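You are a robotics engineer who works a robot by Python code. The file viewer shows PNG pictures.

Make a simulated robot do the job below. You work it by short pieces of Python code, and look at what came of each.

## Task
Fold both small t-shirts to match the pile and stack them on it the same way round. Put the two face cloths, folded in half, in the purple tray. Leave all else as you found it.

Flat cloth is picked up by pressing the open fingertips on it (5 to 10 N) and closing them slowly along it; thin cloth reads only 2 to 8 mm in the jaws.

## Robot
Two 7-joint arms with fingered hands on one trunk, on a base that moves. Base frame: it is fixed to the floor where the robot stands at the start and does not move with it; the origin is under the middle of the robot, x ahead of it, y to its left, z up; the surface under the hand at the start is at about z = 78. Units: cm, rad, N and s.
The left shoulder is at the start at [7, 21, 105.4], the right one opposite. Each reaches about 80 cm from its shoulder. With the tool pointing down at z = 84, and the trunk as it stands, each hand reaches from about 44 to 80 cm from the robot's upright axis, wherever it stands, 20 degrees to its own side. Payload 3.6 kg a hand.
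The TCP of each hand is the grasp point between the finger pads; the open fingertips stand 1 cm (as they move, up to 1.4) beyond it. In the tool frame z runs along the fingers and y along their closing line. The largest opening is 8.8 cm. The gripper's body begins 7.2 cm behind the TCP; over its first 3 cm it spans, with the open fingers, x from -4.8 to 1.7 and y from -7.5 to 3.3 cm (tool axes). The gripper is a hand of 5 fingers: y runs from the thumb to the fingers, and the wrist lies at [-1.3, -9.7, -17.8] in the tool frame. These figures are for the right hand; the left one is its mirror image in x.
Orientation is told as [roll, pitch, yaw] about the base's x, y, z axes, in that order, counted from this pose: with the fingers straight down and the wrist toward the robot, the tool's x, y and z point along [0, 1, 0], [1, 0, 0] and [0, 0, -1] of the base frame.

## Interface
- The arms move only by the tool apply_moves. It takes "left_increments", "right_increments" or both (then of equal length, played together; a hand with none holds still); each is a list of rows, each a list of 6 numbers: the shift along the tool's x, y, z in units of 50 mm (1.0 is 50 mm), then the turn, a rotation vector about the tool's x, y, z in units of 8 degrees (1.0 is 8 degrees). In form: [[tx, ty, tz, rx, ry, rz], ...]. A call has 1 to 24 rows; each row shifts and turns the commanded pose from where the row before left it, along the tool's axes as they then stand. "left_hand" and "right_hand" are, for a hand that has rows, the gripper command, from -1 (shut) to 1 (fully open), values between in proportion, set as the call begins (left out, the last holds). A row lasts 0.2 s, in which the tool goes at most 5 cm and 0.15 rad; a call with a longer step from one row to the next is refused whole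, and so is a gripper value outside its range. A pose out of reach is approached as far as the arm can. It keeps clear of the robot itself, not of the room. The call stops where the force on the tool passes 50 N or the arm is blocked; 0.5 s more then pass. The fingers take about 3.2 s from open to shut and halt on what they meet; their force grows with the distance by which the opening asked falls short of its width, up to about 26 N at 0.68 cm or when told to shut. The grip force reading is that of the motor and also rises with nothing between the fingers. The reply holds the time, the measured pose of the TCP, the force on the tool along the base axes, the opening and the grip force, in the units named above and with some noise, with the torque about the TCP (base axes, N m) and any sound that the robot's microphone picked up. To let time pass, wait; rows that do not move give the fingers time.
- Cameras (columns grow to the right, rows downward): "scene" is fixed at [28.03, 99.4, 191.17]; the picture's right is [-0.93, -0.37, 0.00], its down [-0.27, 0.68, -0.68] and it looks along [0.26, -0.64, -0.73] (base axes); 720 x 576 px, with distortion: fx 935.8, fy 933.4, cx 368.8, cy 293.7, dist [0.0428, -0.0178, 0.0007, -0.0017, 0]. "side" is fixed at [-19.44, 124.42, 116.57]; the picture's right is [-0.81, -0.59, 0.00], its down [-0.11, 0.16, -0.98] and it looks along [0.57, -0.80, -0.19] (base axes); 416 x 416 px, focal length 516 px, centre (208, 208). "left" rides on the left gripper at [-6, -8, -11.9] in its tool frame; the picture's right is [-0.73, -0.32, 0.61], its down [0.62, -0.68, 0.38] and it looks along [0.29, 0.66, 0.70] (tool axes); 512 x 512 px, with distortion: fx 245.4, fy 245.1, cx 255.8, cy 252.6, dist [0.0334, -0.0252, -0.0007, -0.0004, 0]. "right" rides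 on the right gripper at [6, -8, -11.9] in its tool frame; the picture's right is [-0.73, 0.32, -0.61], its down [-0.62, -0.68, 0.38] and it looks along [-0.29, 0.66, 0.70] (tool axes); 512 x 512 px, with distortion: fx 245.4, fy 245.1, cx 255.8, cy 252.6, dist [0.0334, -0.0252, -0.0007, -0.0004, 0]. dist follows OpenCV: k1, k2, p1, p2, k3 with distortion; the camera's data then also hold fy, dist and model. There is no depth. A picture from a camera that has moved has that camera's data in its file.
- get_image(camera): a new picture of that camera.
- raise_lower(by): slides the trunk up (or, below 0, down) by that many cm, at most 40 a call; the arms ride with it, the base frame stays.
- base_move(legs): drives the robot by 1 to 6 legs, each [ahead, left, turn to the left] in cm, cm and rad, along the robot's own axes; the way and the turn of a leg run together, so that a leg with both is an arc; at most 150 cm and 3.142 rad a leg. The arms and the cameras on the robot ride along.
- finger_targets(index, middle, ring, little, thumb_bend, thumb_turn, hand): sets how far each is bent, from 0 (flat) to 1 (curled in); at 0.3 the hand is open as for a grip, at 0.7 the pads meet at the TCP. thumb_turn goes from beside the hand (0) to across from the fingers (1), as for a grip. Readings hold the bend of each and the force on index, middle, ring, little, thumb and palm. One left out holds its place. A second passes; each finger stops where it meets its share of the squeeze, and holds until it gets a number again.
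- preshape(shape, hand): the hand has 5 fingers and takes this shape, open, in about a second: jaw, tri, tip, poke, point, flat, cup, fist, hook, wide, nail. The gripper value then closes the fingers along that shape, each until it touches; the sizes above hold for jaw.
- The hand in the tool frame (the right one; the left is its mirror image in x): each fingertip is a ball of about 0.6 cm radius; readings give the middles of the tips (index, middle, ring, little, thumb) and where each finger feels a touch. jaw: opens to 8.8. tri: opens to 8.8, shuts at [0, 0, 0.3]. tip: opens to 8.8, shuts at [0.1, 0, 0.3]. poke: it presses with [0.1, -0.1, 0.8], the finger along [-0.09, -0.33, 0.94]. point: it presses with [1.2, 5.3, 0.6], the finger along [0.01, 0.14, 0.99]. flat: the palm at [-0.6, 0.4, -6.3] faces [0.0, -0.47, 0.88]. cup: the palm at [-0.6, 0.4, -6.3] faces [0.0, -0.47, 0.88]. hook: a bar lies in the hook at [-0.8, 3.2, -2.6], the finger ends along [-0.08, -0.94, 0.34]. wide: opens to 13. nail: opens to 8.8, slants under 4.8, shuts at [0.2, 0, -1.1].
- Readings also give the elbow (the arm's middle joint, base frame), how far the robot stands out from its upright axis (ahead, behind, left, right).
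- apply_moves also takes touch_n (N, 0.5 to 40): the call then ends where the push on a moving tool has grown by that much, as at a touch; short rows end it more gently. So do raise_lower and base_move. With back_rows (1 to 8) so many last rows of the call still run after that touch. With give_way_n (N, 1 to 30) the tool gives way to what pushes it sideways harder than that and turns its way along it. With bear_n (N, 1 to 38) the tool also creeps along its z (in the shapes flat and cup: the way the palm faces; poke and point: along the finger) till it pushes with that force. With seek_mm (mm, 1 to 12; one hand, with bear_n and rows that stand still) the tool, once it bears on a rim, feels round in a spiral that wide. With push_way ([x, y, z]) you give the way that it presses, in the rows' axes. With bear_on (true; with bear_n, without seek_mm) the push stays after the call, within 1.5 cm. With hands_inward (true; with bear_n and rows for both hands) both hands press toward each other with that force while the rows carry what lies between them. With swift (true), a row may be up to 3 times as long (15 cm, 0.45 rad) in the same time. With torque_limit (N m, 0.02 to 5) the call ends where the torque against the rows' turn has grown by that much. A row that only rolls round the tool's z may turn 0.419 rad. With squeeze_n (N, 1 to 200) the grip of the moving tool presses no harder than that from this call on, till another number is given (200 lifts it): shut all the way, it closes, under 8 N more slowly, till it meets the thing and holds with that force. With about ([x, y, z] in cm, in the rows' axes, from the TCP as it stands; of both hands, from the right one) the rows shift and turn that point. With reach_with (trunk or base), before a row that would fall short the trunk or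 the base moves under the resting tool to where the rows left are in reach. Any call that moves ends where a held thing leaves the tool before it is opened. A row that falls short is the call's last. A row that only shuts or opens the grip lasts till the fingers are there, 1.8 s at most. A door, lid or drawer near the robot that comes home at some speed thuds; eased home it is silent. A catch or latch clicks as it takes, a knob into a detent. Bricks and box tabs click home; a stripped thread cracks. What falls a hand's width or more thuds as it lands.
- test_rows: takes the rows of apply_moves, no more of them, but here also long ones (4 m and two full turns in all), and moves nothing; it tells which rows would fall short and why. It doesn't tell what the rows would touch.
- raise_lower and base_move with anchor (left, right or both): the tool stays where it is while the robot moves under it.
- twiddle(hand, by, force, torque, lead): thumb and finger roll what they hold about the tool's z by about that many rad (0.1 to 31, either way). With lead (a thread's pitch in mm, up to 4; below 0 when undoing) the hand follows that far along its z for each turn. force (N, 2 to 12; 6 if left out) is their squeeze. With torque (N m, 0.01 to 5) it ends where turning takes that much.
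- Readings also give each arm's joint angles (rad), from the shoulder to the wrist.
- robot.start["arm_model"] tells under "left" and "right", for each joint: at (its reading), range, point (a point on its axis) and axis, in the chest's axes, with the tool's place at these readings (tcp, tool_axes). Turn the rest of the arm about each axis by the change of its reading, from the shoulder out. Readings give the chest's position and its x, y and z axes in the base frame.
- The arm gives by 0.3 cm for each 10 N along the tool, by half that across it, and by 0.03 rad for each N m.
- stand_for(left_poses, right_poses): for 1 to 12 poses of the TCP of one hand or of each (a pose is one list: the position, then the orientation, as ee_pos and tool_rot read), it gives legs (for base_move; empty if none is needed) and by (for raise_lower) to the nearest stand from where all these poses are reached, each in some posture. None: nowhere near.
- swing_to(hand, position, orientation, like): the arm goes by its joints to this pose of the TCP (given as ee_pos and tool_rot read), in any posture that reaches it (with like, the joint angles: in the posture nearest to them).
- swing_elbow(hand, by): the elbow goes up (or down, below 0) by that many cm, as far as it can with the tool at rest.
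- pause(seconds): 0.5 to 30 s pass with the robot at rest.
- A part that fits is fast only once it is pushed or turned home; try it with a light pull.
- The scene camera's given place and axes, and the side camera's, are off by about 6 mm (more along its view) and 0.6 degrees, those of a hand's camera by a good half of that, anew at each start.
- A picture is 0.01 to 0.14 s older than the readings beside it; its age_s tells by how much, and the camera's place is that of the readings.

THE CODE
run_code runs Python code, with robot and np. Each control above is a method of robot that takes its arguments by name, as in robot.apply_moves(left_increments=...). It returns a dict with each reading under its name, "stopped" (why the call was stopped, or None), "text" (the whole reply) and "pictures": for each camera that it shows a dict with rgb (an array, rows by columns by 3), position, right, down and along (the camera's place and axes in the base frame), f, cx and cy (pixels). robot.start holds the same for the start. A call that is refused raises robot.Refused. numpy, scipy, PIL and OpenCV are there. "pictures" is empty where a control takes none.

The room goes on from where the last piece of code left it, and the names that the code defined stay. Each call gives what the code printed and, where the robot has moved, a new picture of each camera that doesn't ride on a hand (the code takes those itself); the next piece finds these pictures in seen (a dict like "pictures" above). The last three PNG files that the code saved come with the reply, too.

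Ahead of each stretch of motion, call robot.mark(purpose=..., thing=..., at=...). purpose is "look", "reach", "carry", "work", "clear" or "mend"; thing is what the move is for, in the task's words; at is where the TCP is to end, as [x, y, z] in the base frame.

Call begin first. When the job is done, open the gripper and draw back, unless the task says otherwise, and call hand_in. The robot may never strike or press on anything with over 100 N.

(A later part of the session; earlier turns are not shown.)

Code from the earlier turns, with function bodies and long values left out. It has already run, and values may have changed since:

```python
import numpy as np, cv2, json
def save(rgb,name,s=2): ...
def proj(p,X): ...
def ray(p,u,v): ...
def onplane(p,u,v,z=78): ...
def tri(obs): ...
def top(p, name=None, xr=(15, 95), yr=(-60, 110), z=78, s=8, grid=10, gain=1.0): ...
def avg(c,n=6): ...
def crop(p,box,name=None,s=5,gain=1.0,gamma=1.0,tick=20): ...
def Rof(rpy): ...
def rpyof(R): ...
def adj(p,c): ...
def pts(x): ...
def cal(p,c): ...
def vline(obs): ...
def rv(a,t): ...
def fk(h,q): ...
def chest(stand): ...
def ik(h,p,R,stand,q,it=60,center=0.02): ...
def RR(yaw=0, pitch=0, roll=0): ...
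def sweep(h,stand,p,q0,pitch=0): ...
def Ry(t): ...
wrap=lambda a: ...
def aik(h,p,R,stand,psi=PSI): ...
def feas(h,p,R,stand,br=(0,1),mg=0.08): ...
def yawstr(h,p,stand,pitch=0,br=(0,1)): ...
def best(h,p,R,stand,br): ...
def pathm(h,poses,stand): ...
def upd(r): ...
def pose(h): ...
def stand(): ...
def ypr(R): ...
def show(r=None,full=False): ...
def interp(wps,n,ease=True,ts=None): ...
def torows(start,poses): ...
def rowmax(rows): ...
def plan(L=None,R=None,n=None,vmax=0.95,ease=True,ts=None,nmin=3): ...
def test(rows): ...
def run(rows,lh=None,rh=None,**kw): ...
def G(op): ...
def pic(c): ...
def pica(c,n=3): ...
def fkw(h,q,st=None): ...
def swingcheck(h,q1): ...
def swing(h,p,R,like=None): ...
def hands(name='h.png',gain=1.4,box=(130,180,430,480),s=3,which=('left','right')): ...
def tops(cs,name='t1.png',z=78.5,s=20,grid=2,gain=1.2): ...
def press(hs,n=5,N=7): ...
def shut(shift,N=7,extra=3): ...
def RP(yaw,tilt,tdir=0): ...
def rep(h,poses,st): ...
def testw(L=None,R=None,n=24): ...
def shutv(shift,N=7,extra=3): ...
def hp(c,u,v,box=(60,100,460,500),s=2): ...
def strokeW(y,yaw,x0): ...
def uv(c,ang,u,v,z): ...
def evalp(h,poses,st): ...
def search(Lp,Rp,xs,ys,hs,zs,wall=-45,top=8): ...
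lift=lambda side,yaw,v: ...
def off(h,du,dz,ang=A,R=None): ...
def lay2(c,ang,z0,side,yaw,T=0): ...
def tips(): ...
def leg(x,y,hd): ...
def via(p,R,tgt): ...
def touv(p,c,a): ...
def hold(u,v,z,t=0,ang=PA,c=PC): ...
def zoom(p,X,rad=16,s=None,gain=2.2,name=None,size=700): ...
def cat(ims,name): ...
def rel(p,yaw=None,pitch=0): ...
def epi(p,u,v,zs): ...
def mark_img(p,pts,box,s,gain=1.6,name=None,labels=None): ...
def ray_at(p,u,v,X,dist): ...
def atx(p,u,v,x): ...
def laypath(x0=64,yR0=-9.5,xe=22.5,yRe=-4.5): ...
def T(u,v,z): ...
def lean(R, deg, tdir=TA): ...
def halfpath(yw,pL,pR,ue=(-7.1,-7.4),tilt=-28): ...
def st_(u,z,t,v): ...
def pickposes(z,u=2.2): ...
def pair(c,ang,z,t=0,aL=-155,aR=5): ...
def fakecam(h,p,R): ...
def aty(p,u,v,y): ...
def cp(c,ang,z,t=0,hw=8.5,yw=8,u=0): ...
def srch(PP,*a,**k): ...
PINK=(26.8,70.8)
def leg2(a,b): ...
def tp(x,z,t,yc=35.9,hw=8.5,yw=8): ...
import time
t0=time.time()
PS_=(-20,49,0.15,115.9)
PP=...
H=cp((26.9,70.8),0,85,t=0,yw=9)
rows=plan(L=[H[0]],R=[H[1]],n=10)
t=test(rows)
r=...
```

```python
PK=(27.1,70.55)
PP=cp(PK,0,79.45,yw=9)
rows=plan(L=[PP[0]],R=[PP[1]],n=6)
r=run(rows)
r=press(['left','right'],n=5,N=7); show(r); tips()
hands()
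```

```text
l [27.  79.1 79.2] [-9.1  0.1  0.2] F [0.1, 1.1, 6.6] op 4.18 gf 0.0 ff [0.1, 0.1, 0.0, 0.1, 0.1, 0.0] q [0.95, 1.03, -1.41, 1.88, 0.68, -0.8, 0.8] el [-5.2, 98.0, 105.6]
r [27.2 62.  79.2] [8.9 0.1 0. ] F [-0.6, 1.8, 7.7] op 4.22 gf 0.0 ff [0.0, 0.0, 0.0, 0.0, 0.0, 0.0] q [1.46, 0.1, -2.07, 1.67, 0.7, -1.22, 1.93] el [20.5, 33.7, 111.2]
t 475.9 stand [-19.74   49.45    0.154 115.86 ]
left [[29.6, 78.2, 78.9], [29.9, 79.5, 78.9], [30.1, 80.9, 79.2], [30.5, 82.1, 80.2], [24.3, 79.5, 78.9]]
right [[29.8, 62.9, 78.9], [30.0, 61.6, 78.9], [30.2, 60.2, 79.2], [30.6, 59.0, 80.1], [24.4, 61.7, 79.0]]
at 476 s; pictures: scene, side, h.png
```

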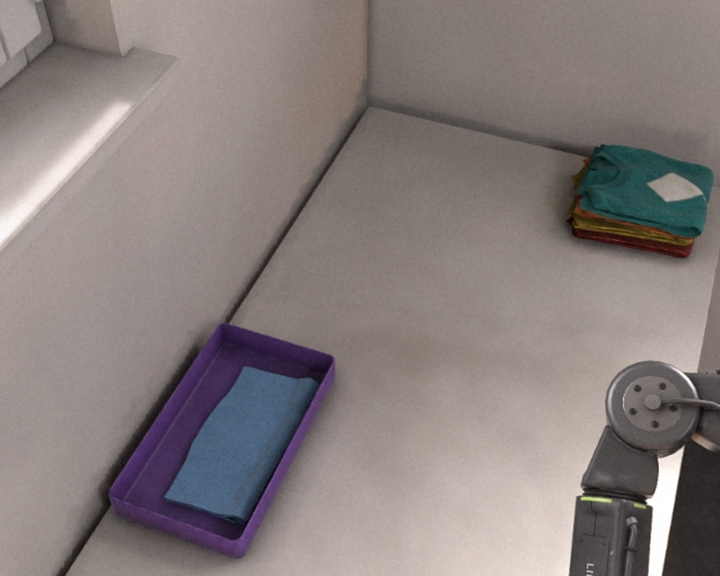

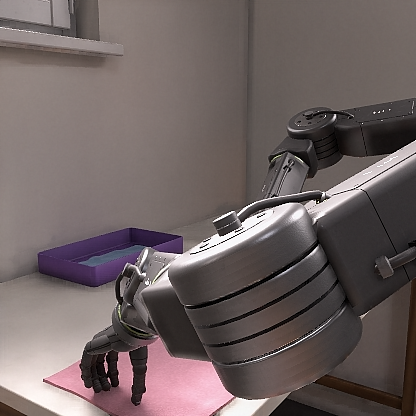

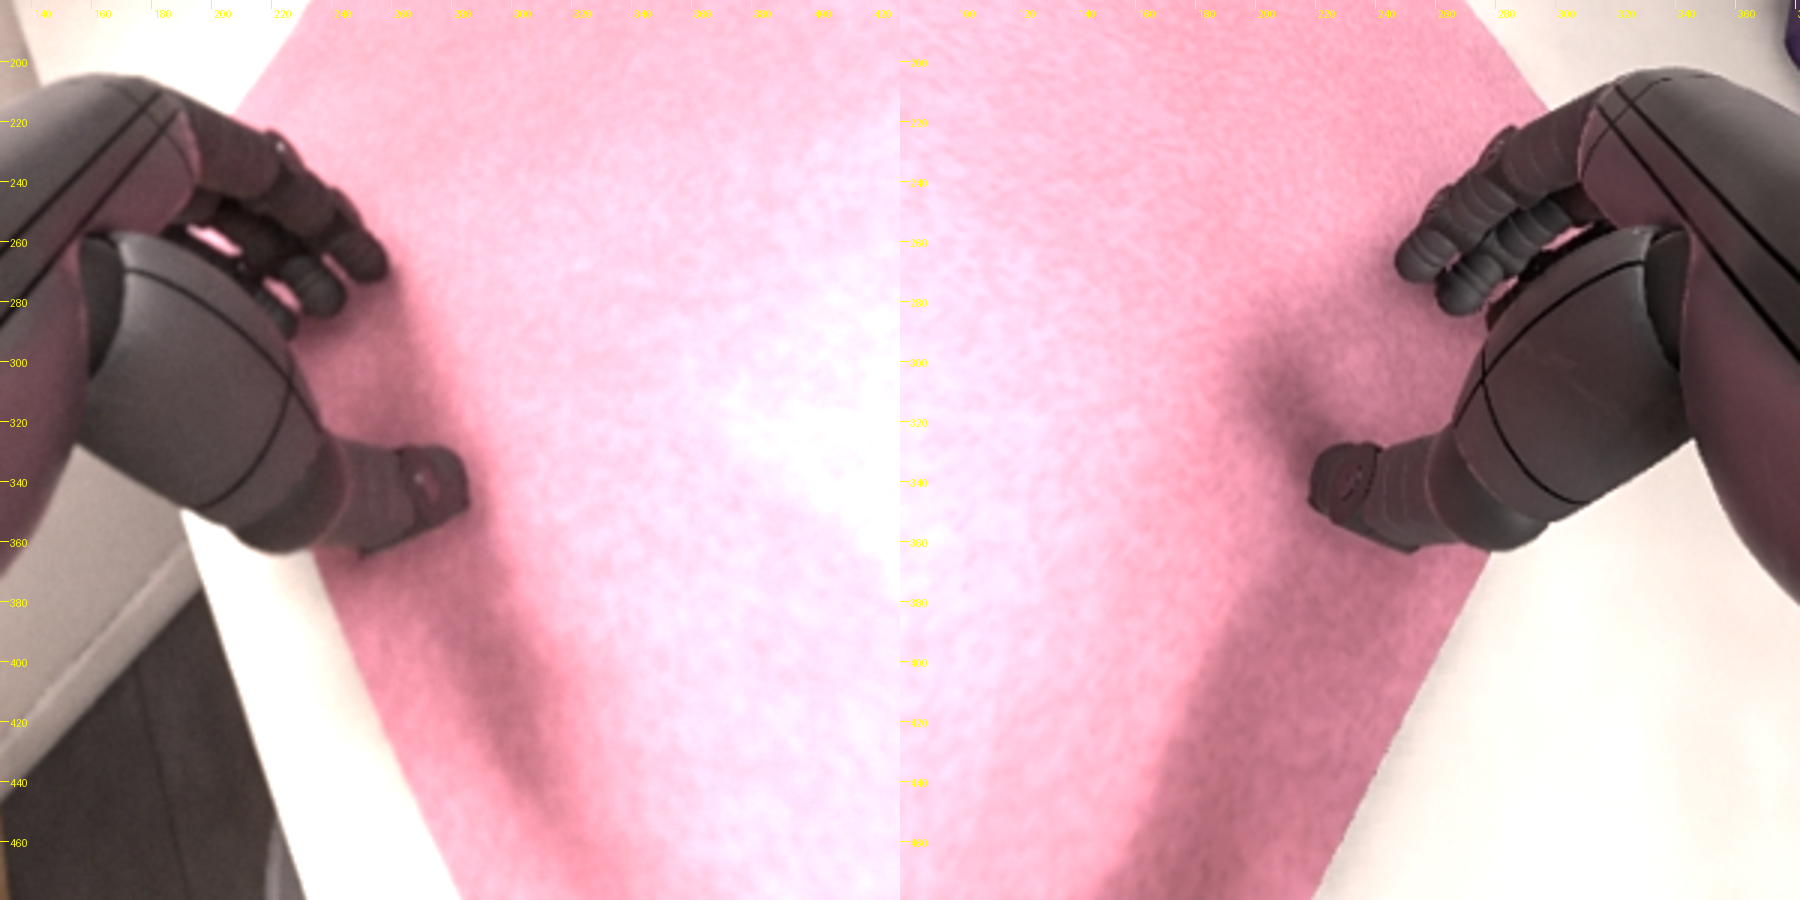

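```python
r=shutv({'left':(0,0),'right':(0,0)},7); show(r); tips()
hands(gain=1.0)
tops([('left',(8,48),(53,89)),('right',(8,48),(53,89))],z=78.4,s=22,gain=0.9)
```

```text
l [27.1 78.9 79.3] [-9.2 -0.   0. ] F [0.3, -2.4, 6.2] op 0.0 gf 26.0 ff [0.0, 0.1, 0.0, 0.0, 0.1, 0.1] q [0.95, 1.03, -1.41, 1.88, 0.69, -0.8, 0.8] el [-5.1, 98.0, 105.6]
r [27.2 62.1 79.2] [ 8.9 -0.   0.1] F [-0.5, 2.1, 7.9] op 0.0 gf 25.8 ff [0.0, 0.0, 0.0, 0.0, 0.0, 0.0] q [1.46, 0.1, -2.06, 1.67, 0.7, -1.23, 1.93] el [20.5, 33.7, 111.2]
t 480.8 stand [-19.74   49.4     0.154 115.85 ]
left [[27.2, 78.2, 78.8], [27.6, 79.9, 79.0], [27.3, 81.1, 79.2], [27.7, 82.4, 80.3], [26.0, 79.1, 79.1]]
right [[27.2, 62.6, 78.9], [27.7, 61.2, 78.9], [27.4, 59.8, 79.2], [27.8, 58.5, 80.2], [26.1, 62.0, 78.9]]
at 481 s; pictures: scene, side, h.png, t1.png
```

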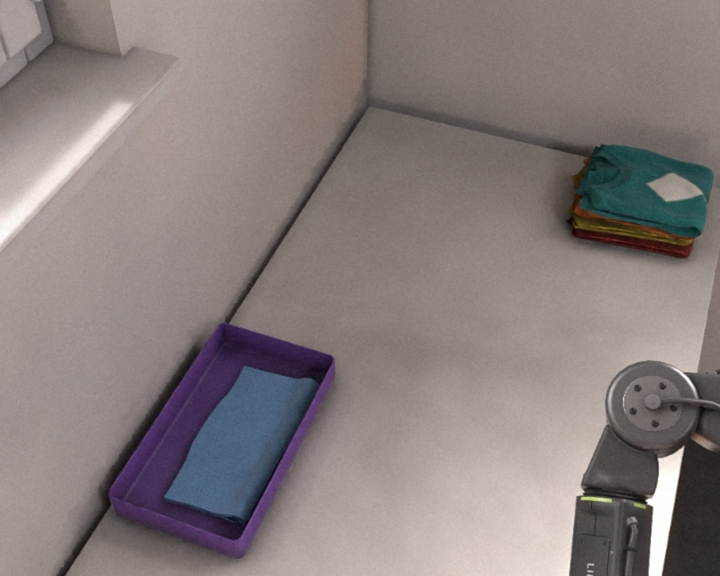

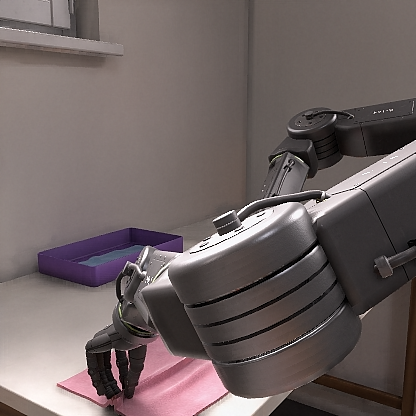

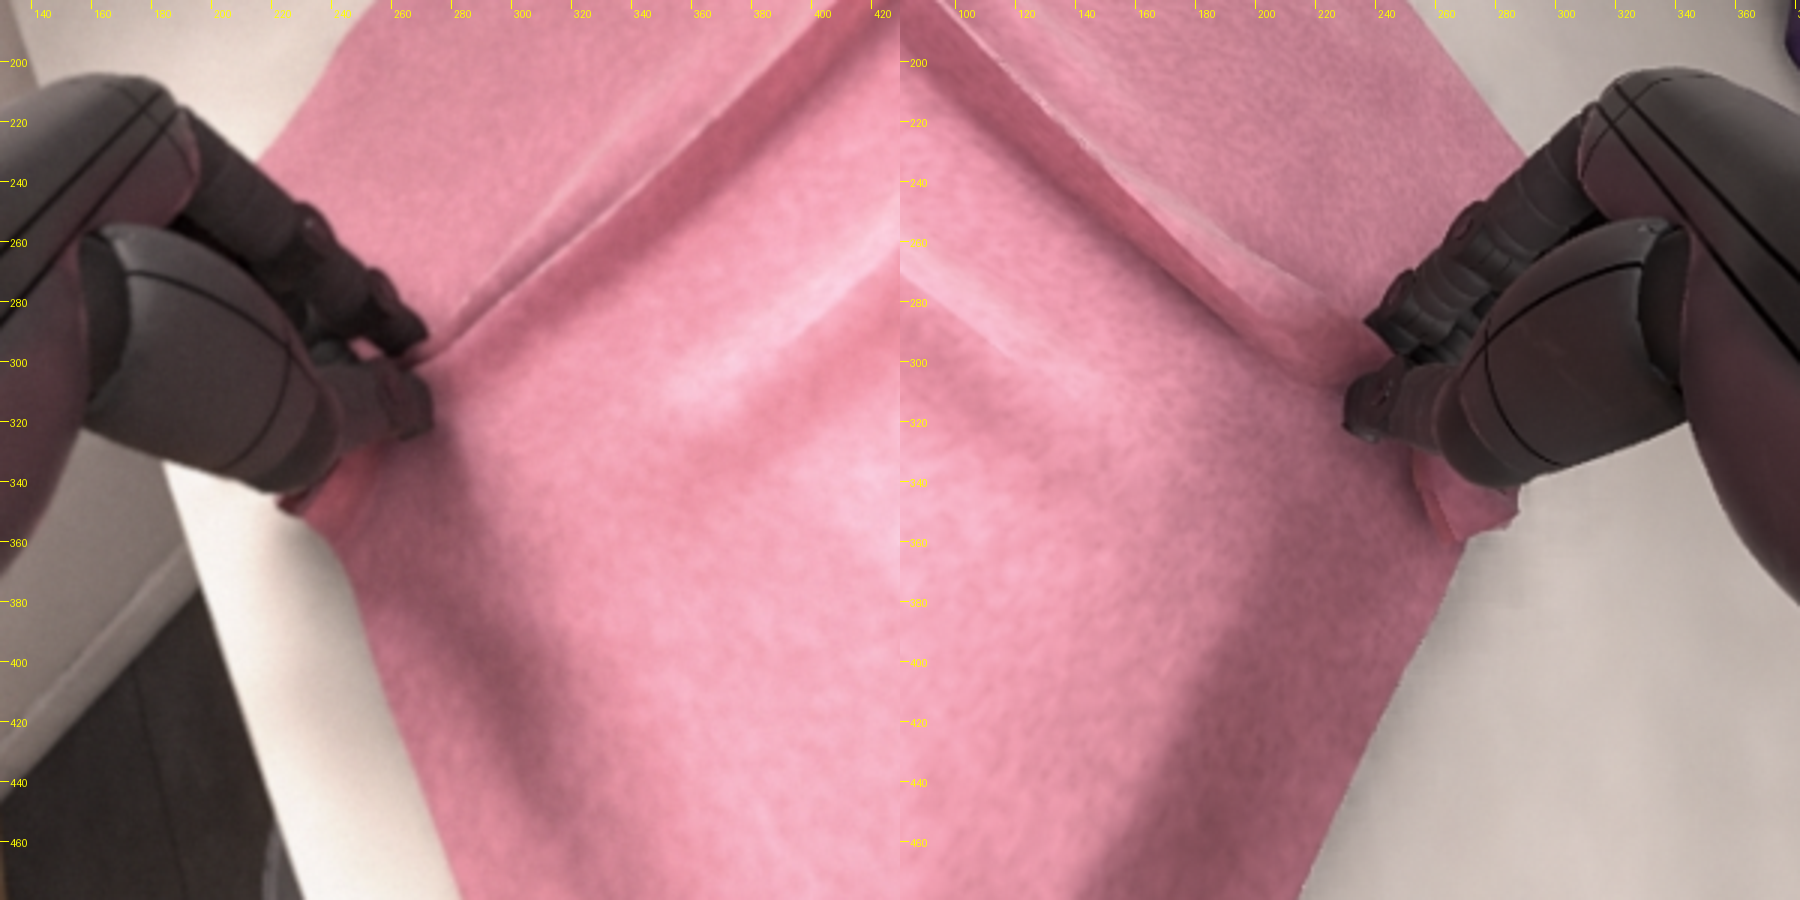

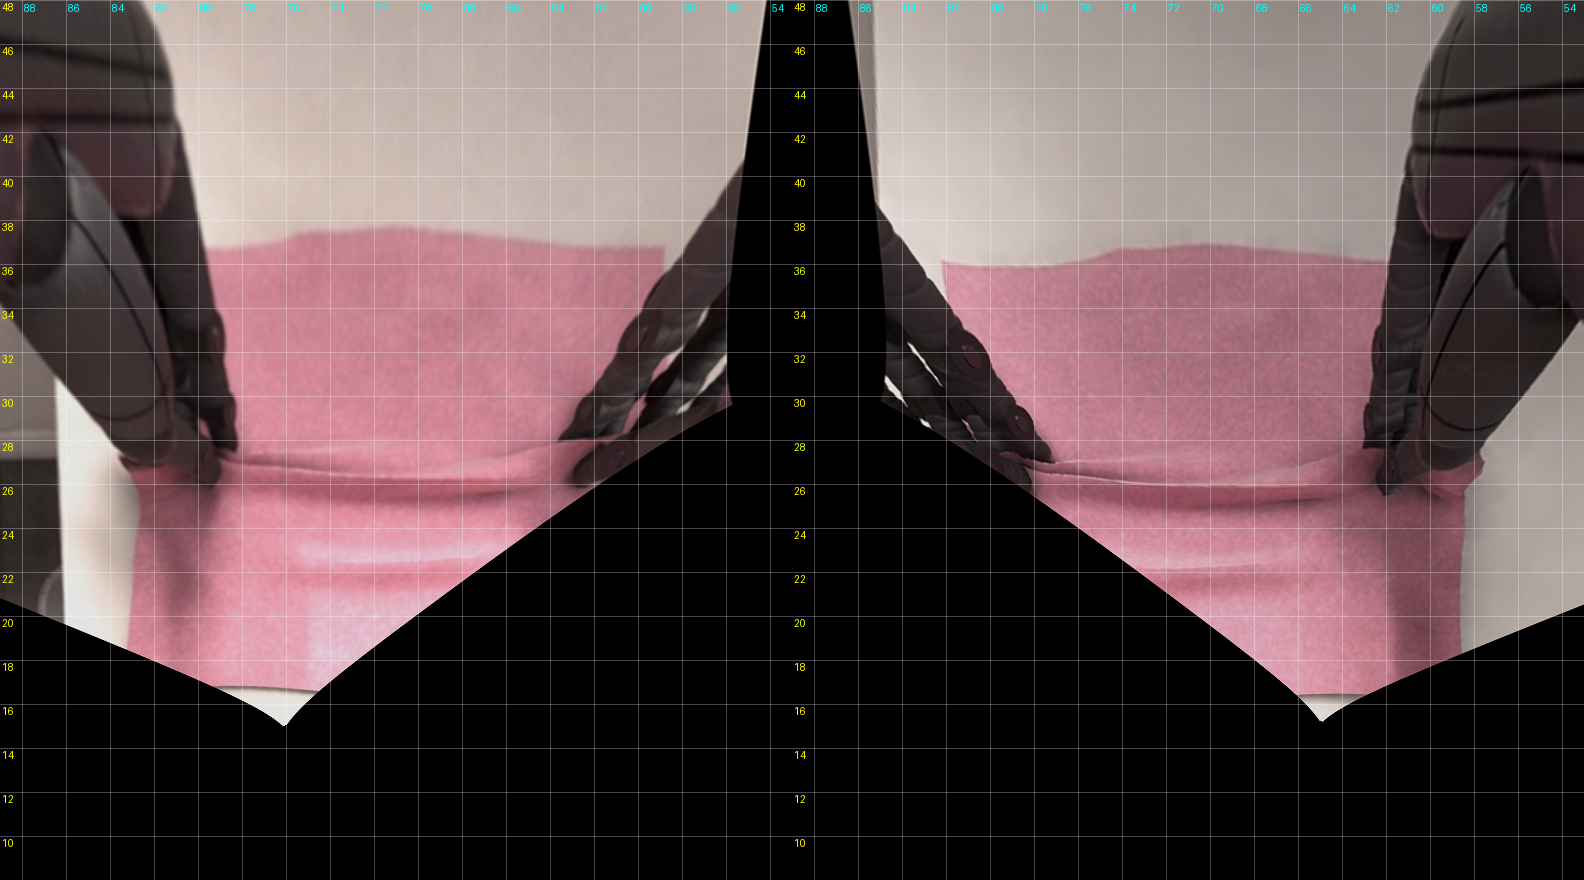

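```python
robot.mark(purpose='carry',thing='pink face cloth',at=[75,44.4,96.5])
TS=(2.0,36.5,0.0,115.8)
V=[via(*tp(75,96.8,15,yw=9)[i],TS) for i in (0,1)]
print([np.round(v[0],1) for v in V])
up1=cp((27.1,70.5),0,85,t=1,yw=9); up2=cp((27.8,70.4),0,91.5,t=7,yw=9)
rows=plan(L=[up1[0],up2[0],V[0]],R=[up1[1],up2[1],V[1]],n=22,ts=[0,0.23,0.43,1])
t=test(rows)
if 'short' not in t:
    r=run(rows); show(r)
    hands(box=(60,60,512,512),s=2,gain=1.1)
    ps=pica('side',3); crop(ps,(0,150,220,330),'c1.png',s=6,gain=1.5)
```

```text
[array([50.7, 68.4, 96.8]), array([53.6, 51.6, 96.8])]
22 rows: every row is in reach
left fingertips at the last pose, as now bent (base frame): [[51.2, 68.0, 96.1], [51.0, 69.7, 96.2], [50.5, 70.8, 96.4], [50.4, 72.1, 97.5], [49.8, 68.5, 96.0]]
right fingertips at the last pose, as now bent (base frame): [[53.7, 52.3, 96.3], [54.4, 51.0, 96.3], [54.3, 49.5, 96.6], [54.6, 48.3, 97.7], [52.7, 51.4, 96.0]]
l [50.8 68.4 96.4] [ 0.2 14.6  2.7] F [0.7, -1.3, -0.7] op 0.0 gf 26.0 ff [0.0, 0.0, 0.0, 0.0, 0.1, 0.0] q [1.33, 0.35, -1.28, 1.18, 0.65, -0.99, 0.79] el [11.3, 83.5, 109.5]
r [53.8 51.6 96.5] [19.5 14.7 -2.6] F [-0.6, 1.7, -0.5] op 0.0 gf 26.2 ff [0.0, 0.0, 0.0, 0.0, 0.0, 0.0] q [1.74, 0.35, -2.04, 1.18, 1.03, -0.64, 1.09] el [20.7, 26.3, 119.5]
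t 485.8 stand [-19.41   49.39    0.154 115.78 ]
at 486 s; pictures: scene, side, h.png, c1.png
```

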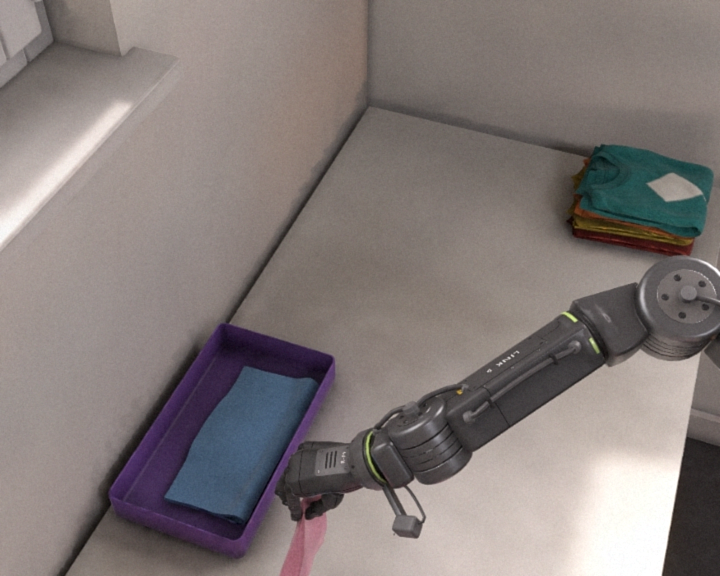

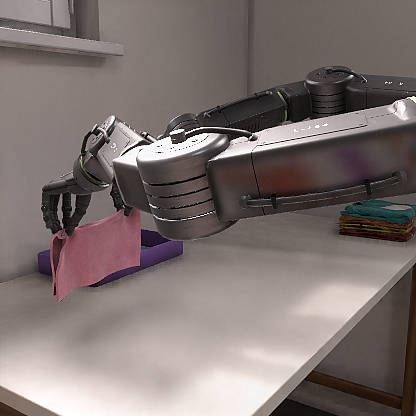

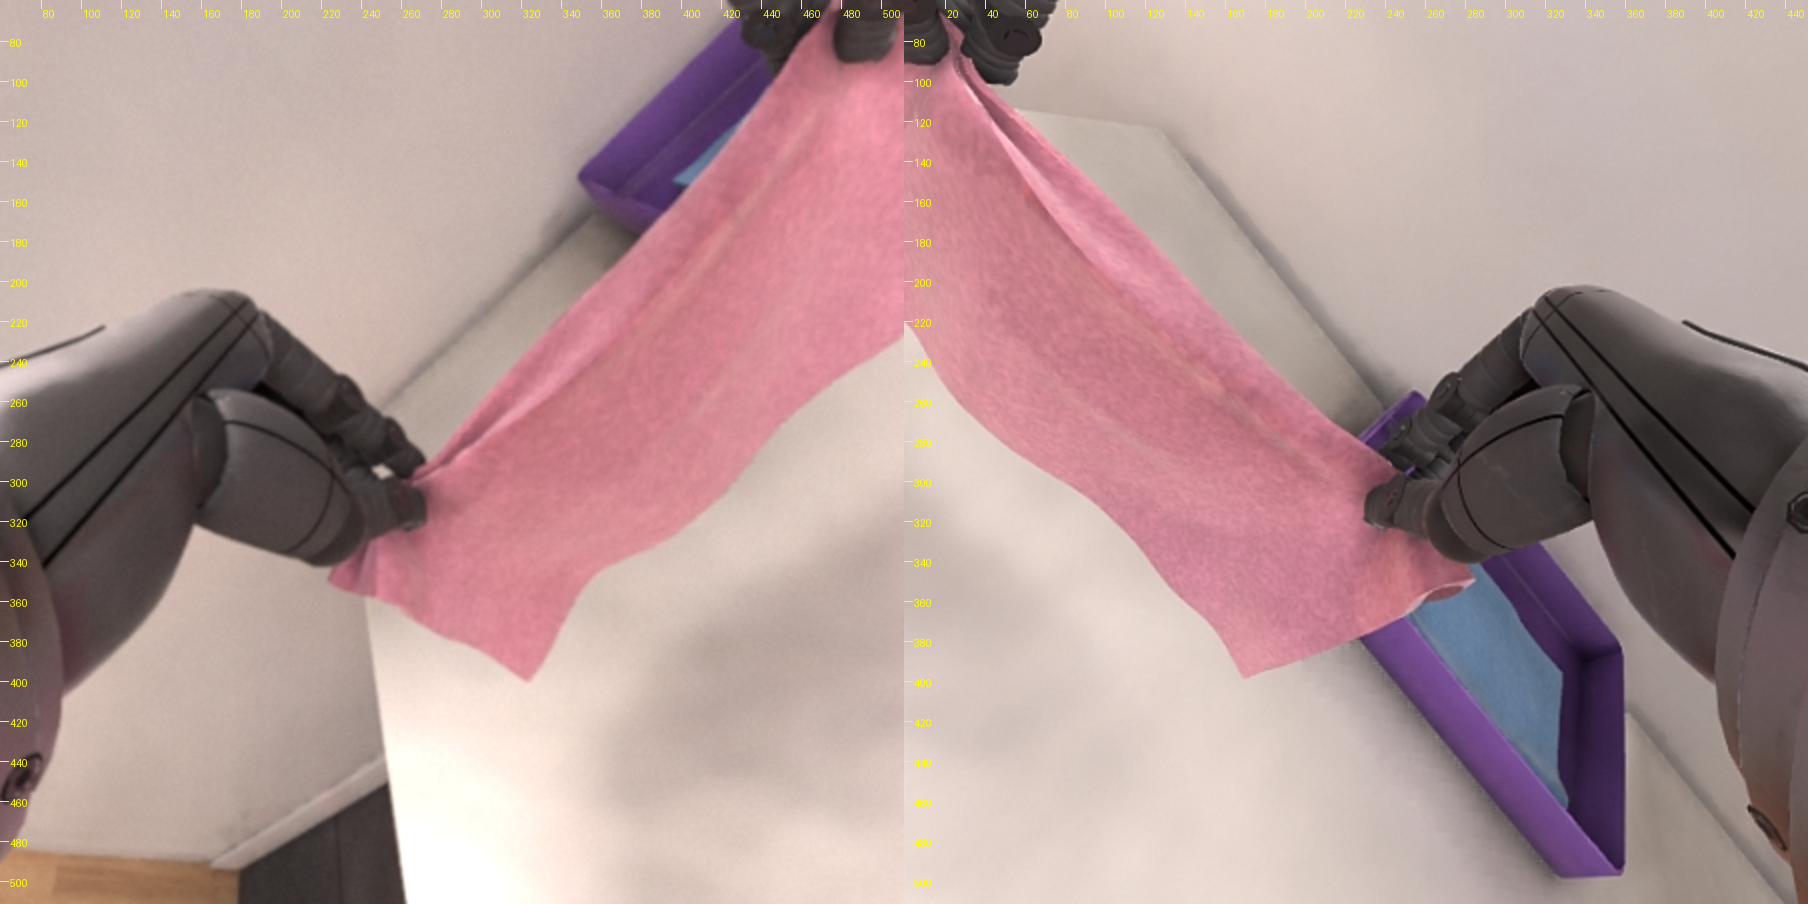

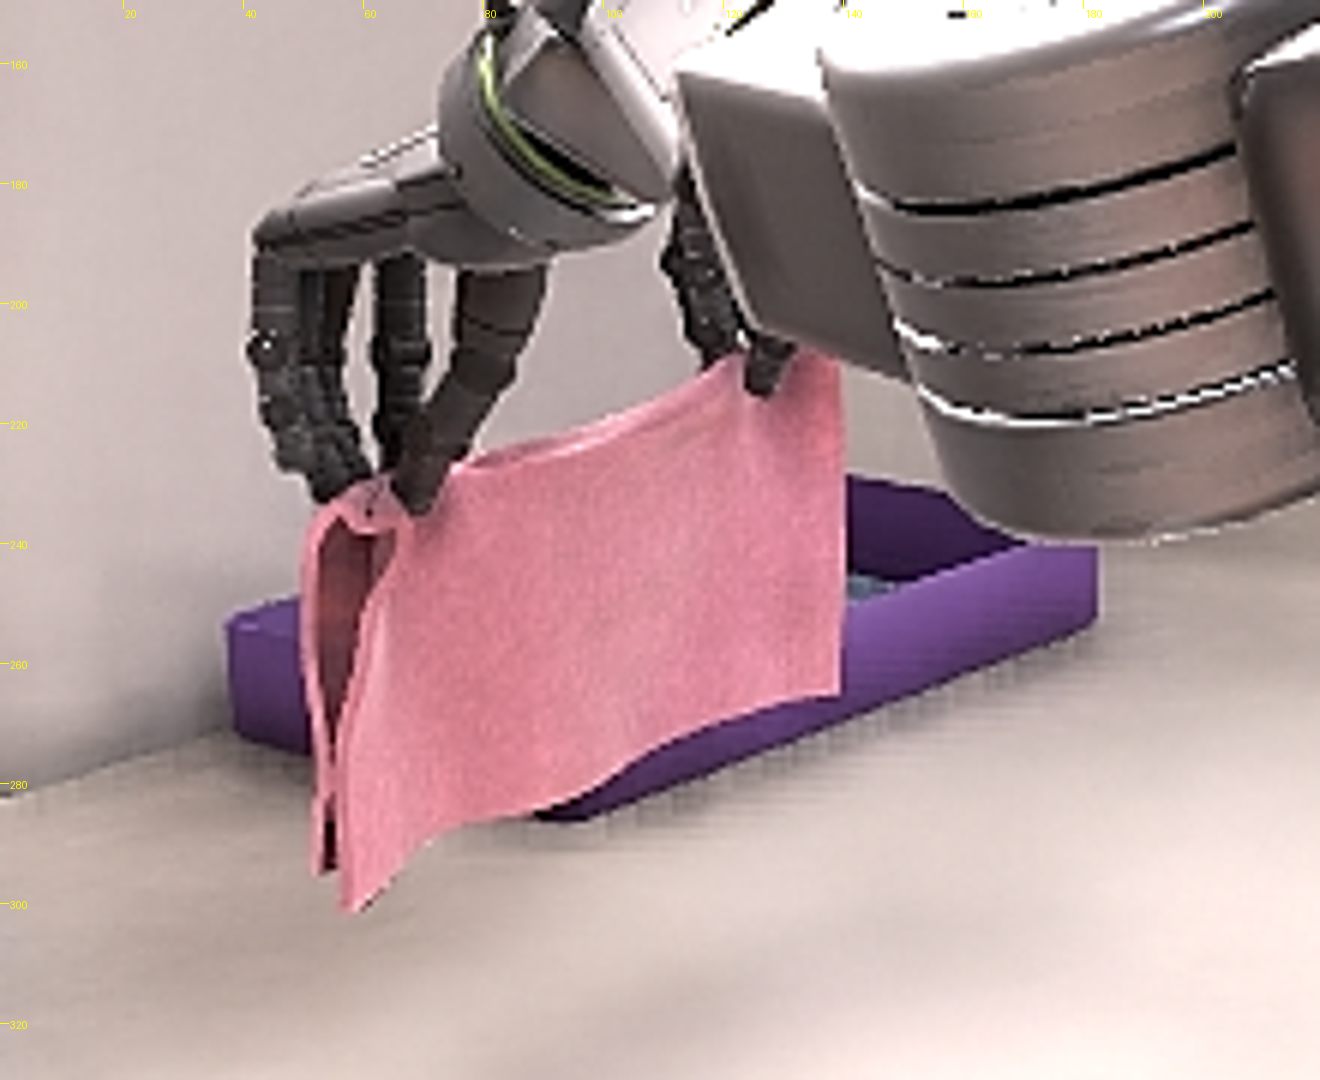

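```python
r=upd(robot.base_move(legs=[leg(*TS[:3])])); show(r)
pc=pica('scene',3); crop(pc,(60,280,380,576),'c2.png',s=4,gain=1.5)
ps=pica('side',3); crop(ps,(20,150,220,310),'c1.png',s=6,gain=1.5)
hands(box=(60,60,512,512),s=2,gain=1.2)
```

```text
l [74.7 44.  96.4] [-9.1 14.6  2.8] F [0.1, -1.1, -0.3] op 0.0 gf 25.9 ff [0.1, 0.0, 0.0, 0.0, 0.0, 0.1] q [1.33, 0.35, -1.28, 1.18, 0.65, -0.99, 0.79] el [38.1, 65.3, 109.5]
r [74.9 27.  96.4] [10.2 14.7 -2.6] F [-0.1, 0.9, -0.2] op 0.0 gf 25.7 ff [0.1, 0.1, 0.0, 0.1, 0.1, 0.0] q [1.74, 0.35, -2.04, 1.18, 1.03, -0.64, 1.09] el [38.2, 7.4, 119.5]
t 488.3 stand [ 2.3500e+00  3.6550e+01 -4.0000e-03  1.1577e+02]
at 489 s; pictures: scene, side, c2.png, c1.png, h.png
```

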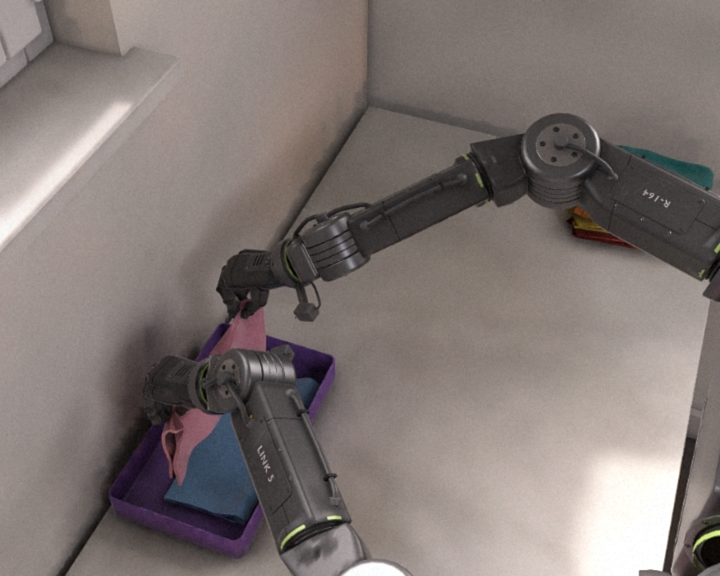

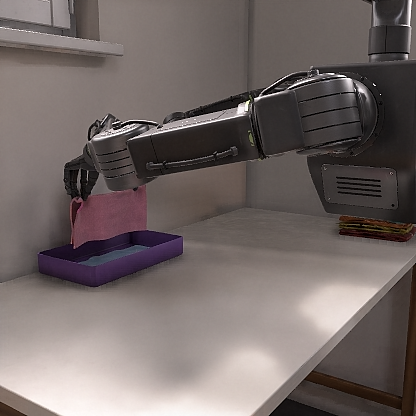

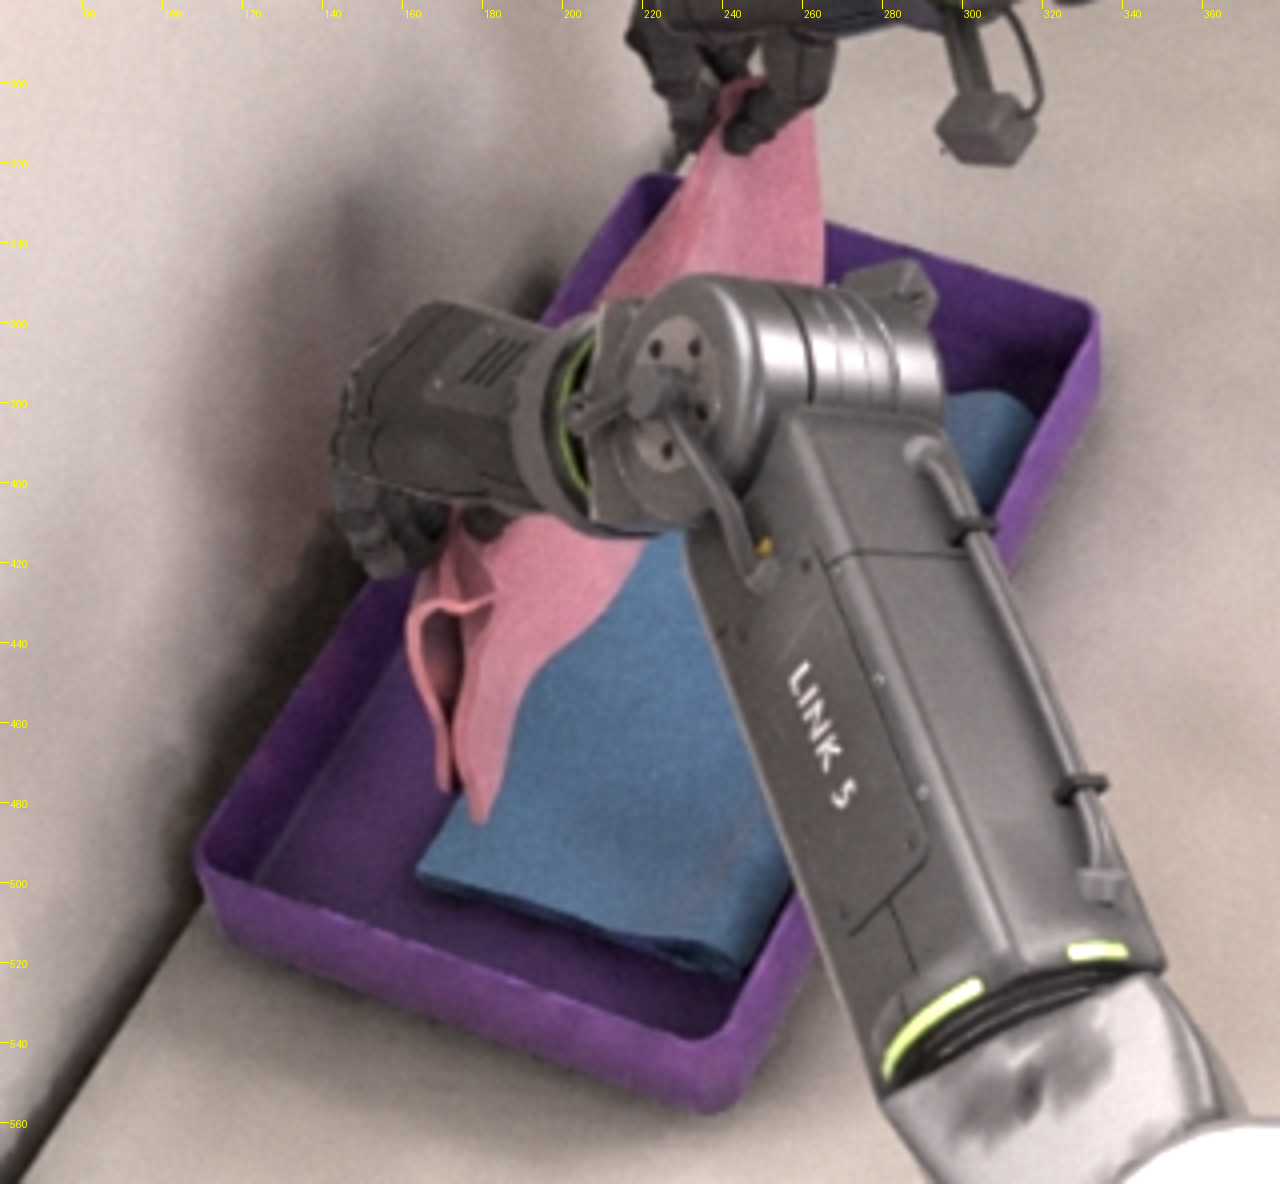

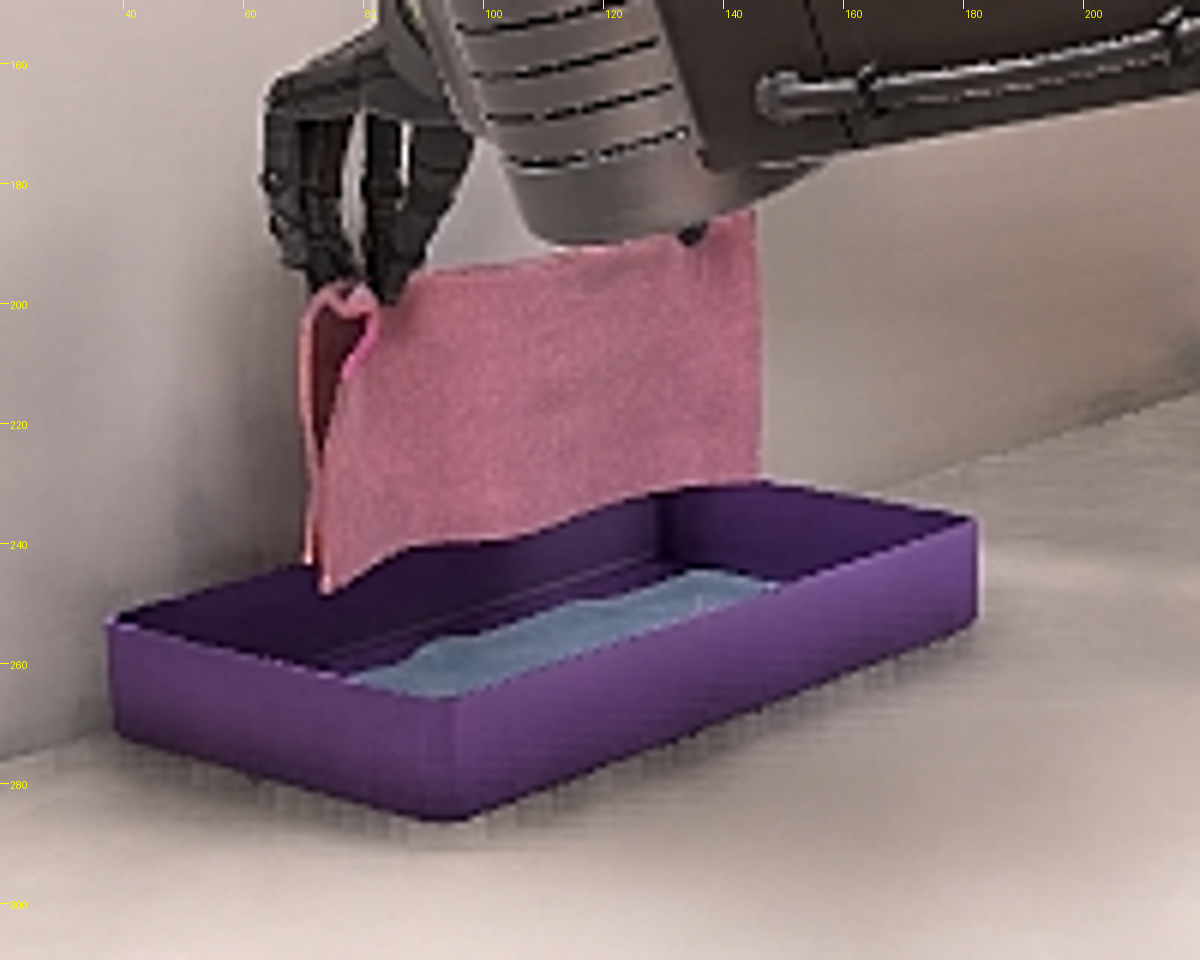

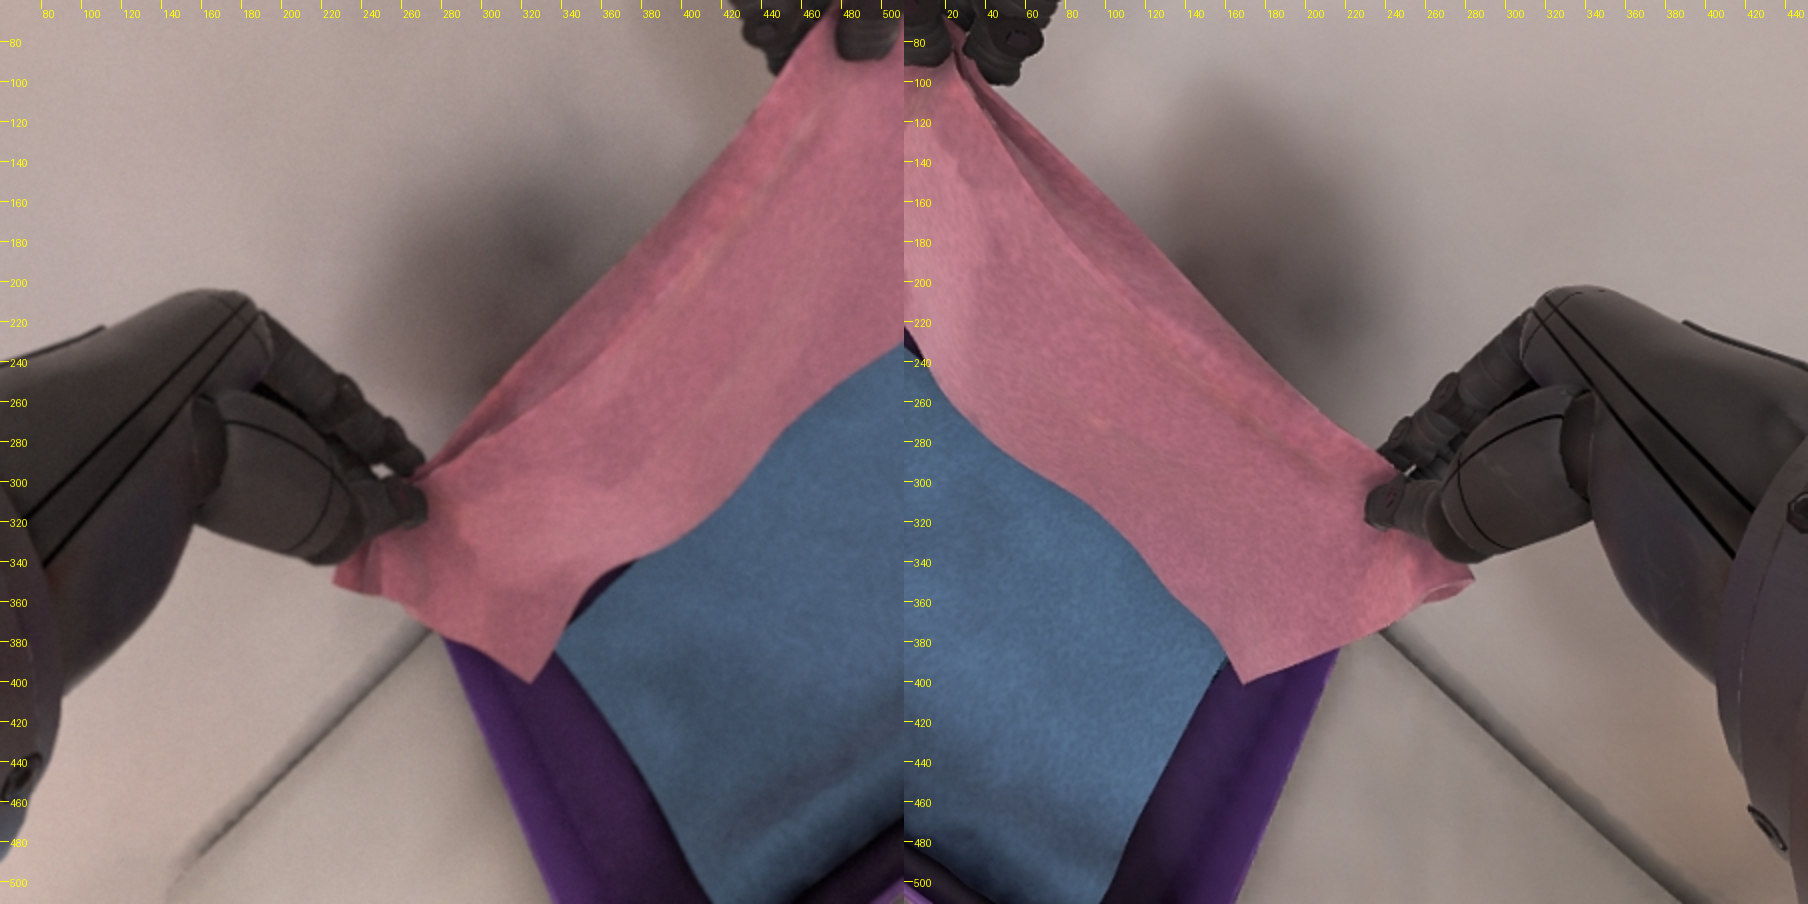

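```python
robot.mark(purpose='carry',thing='pink face cloth',at=[68.6,44.4,82.6])
W=[tp(78.8,94,20,yw=9),tp(80.1,90.7,22,yw=9),tp(78.1,89.7,19,yw=9),tp(75.3,88.5,15,yw=9),tp(72.3,86.2,10,yw=9)]
rows=plan(L=[q[0] for q in W],R=[q[1] for q in W],n=18,ts=[0,0.24,0.44,0.6,0.78,1])
t=test(rows)
if 'short' not in t:
    r=run(rows); show(r)
    pc=pica('scene',3); crop(pc,(90,320,350,576),'c2.png',s=5,gain=1.6)
    ps=pica('side',3); crop(ps,(20,180,220,310),'c1.png',s=7,gain=1.5)
    hands(box=(60,60,512,512),s=2,gain=1.2)
```

```text
18 rows: every row is in reach
left fingertips at the last pose, as now bent (base frame): [[72.5, 43.9, 85.9], [72.5, 45.6, 85.9], [72.2, 46.8, 86.2], [72.4, 48.1, 87.3], [71.2, 44.6, 85.9]]
right fingertips at the last pose, as now bent (base frame): [[72.6, 28.1, 85.9], [73.0, 26.6, 85.9], [72.6, 25.2, 86.3], [72.8, 24.0, 87.3], [71.4, 27.4, 85.8]]
l [72.1 44.4 86.2] [-8.  10.   1.4] F [0.6, -0.7, -0.1] op 0.0 gf 26.1 ff [0.0, 0.1, 0.0, 0.0, 0.1, 0.0] q [1.17, 0.35, -1.31, 1.16, 0.57, -0.91, 0.85] el [36.6, 65.3, 104.8]
r [72.4 27.5 86.2] [10.2 10.1 -1.9] F [0.5, 1.6, -0.6] op 0.0 gf 25.5 ff [0.0, 0.0, 0.0, 0.1, 0.0, 0.0] q [1.56, 0.32, -2.05, 1.14, 0.9, -0.6, 1.19] el [38.6, 8.1, 114.1]
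t 493.6 stand [ 2.2700e+00  3.6610e+01 -4.0000e-03  1.1582e+02]
at 494 s; pictures: scene, side, c2.png, c1.png, h.png
```

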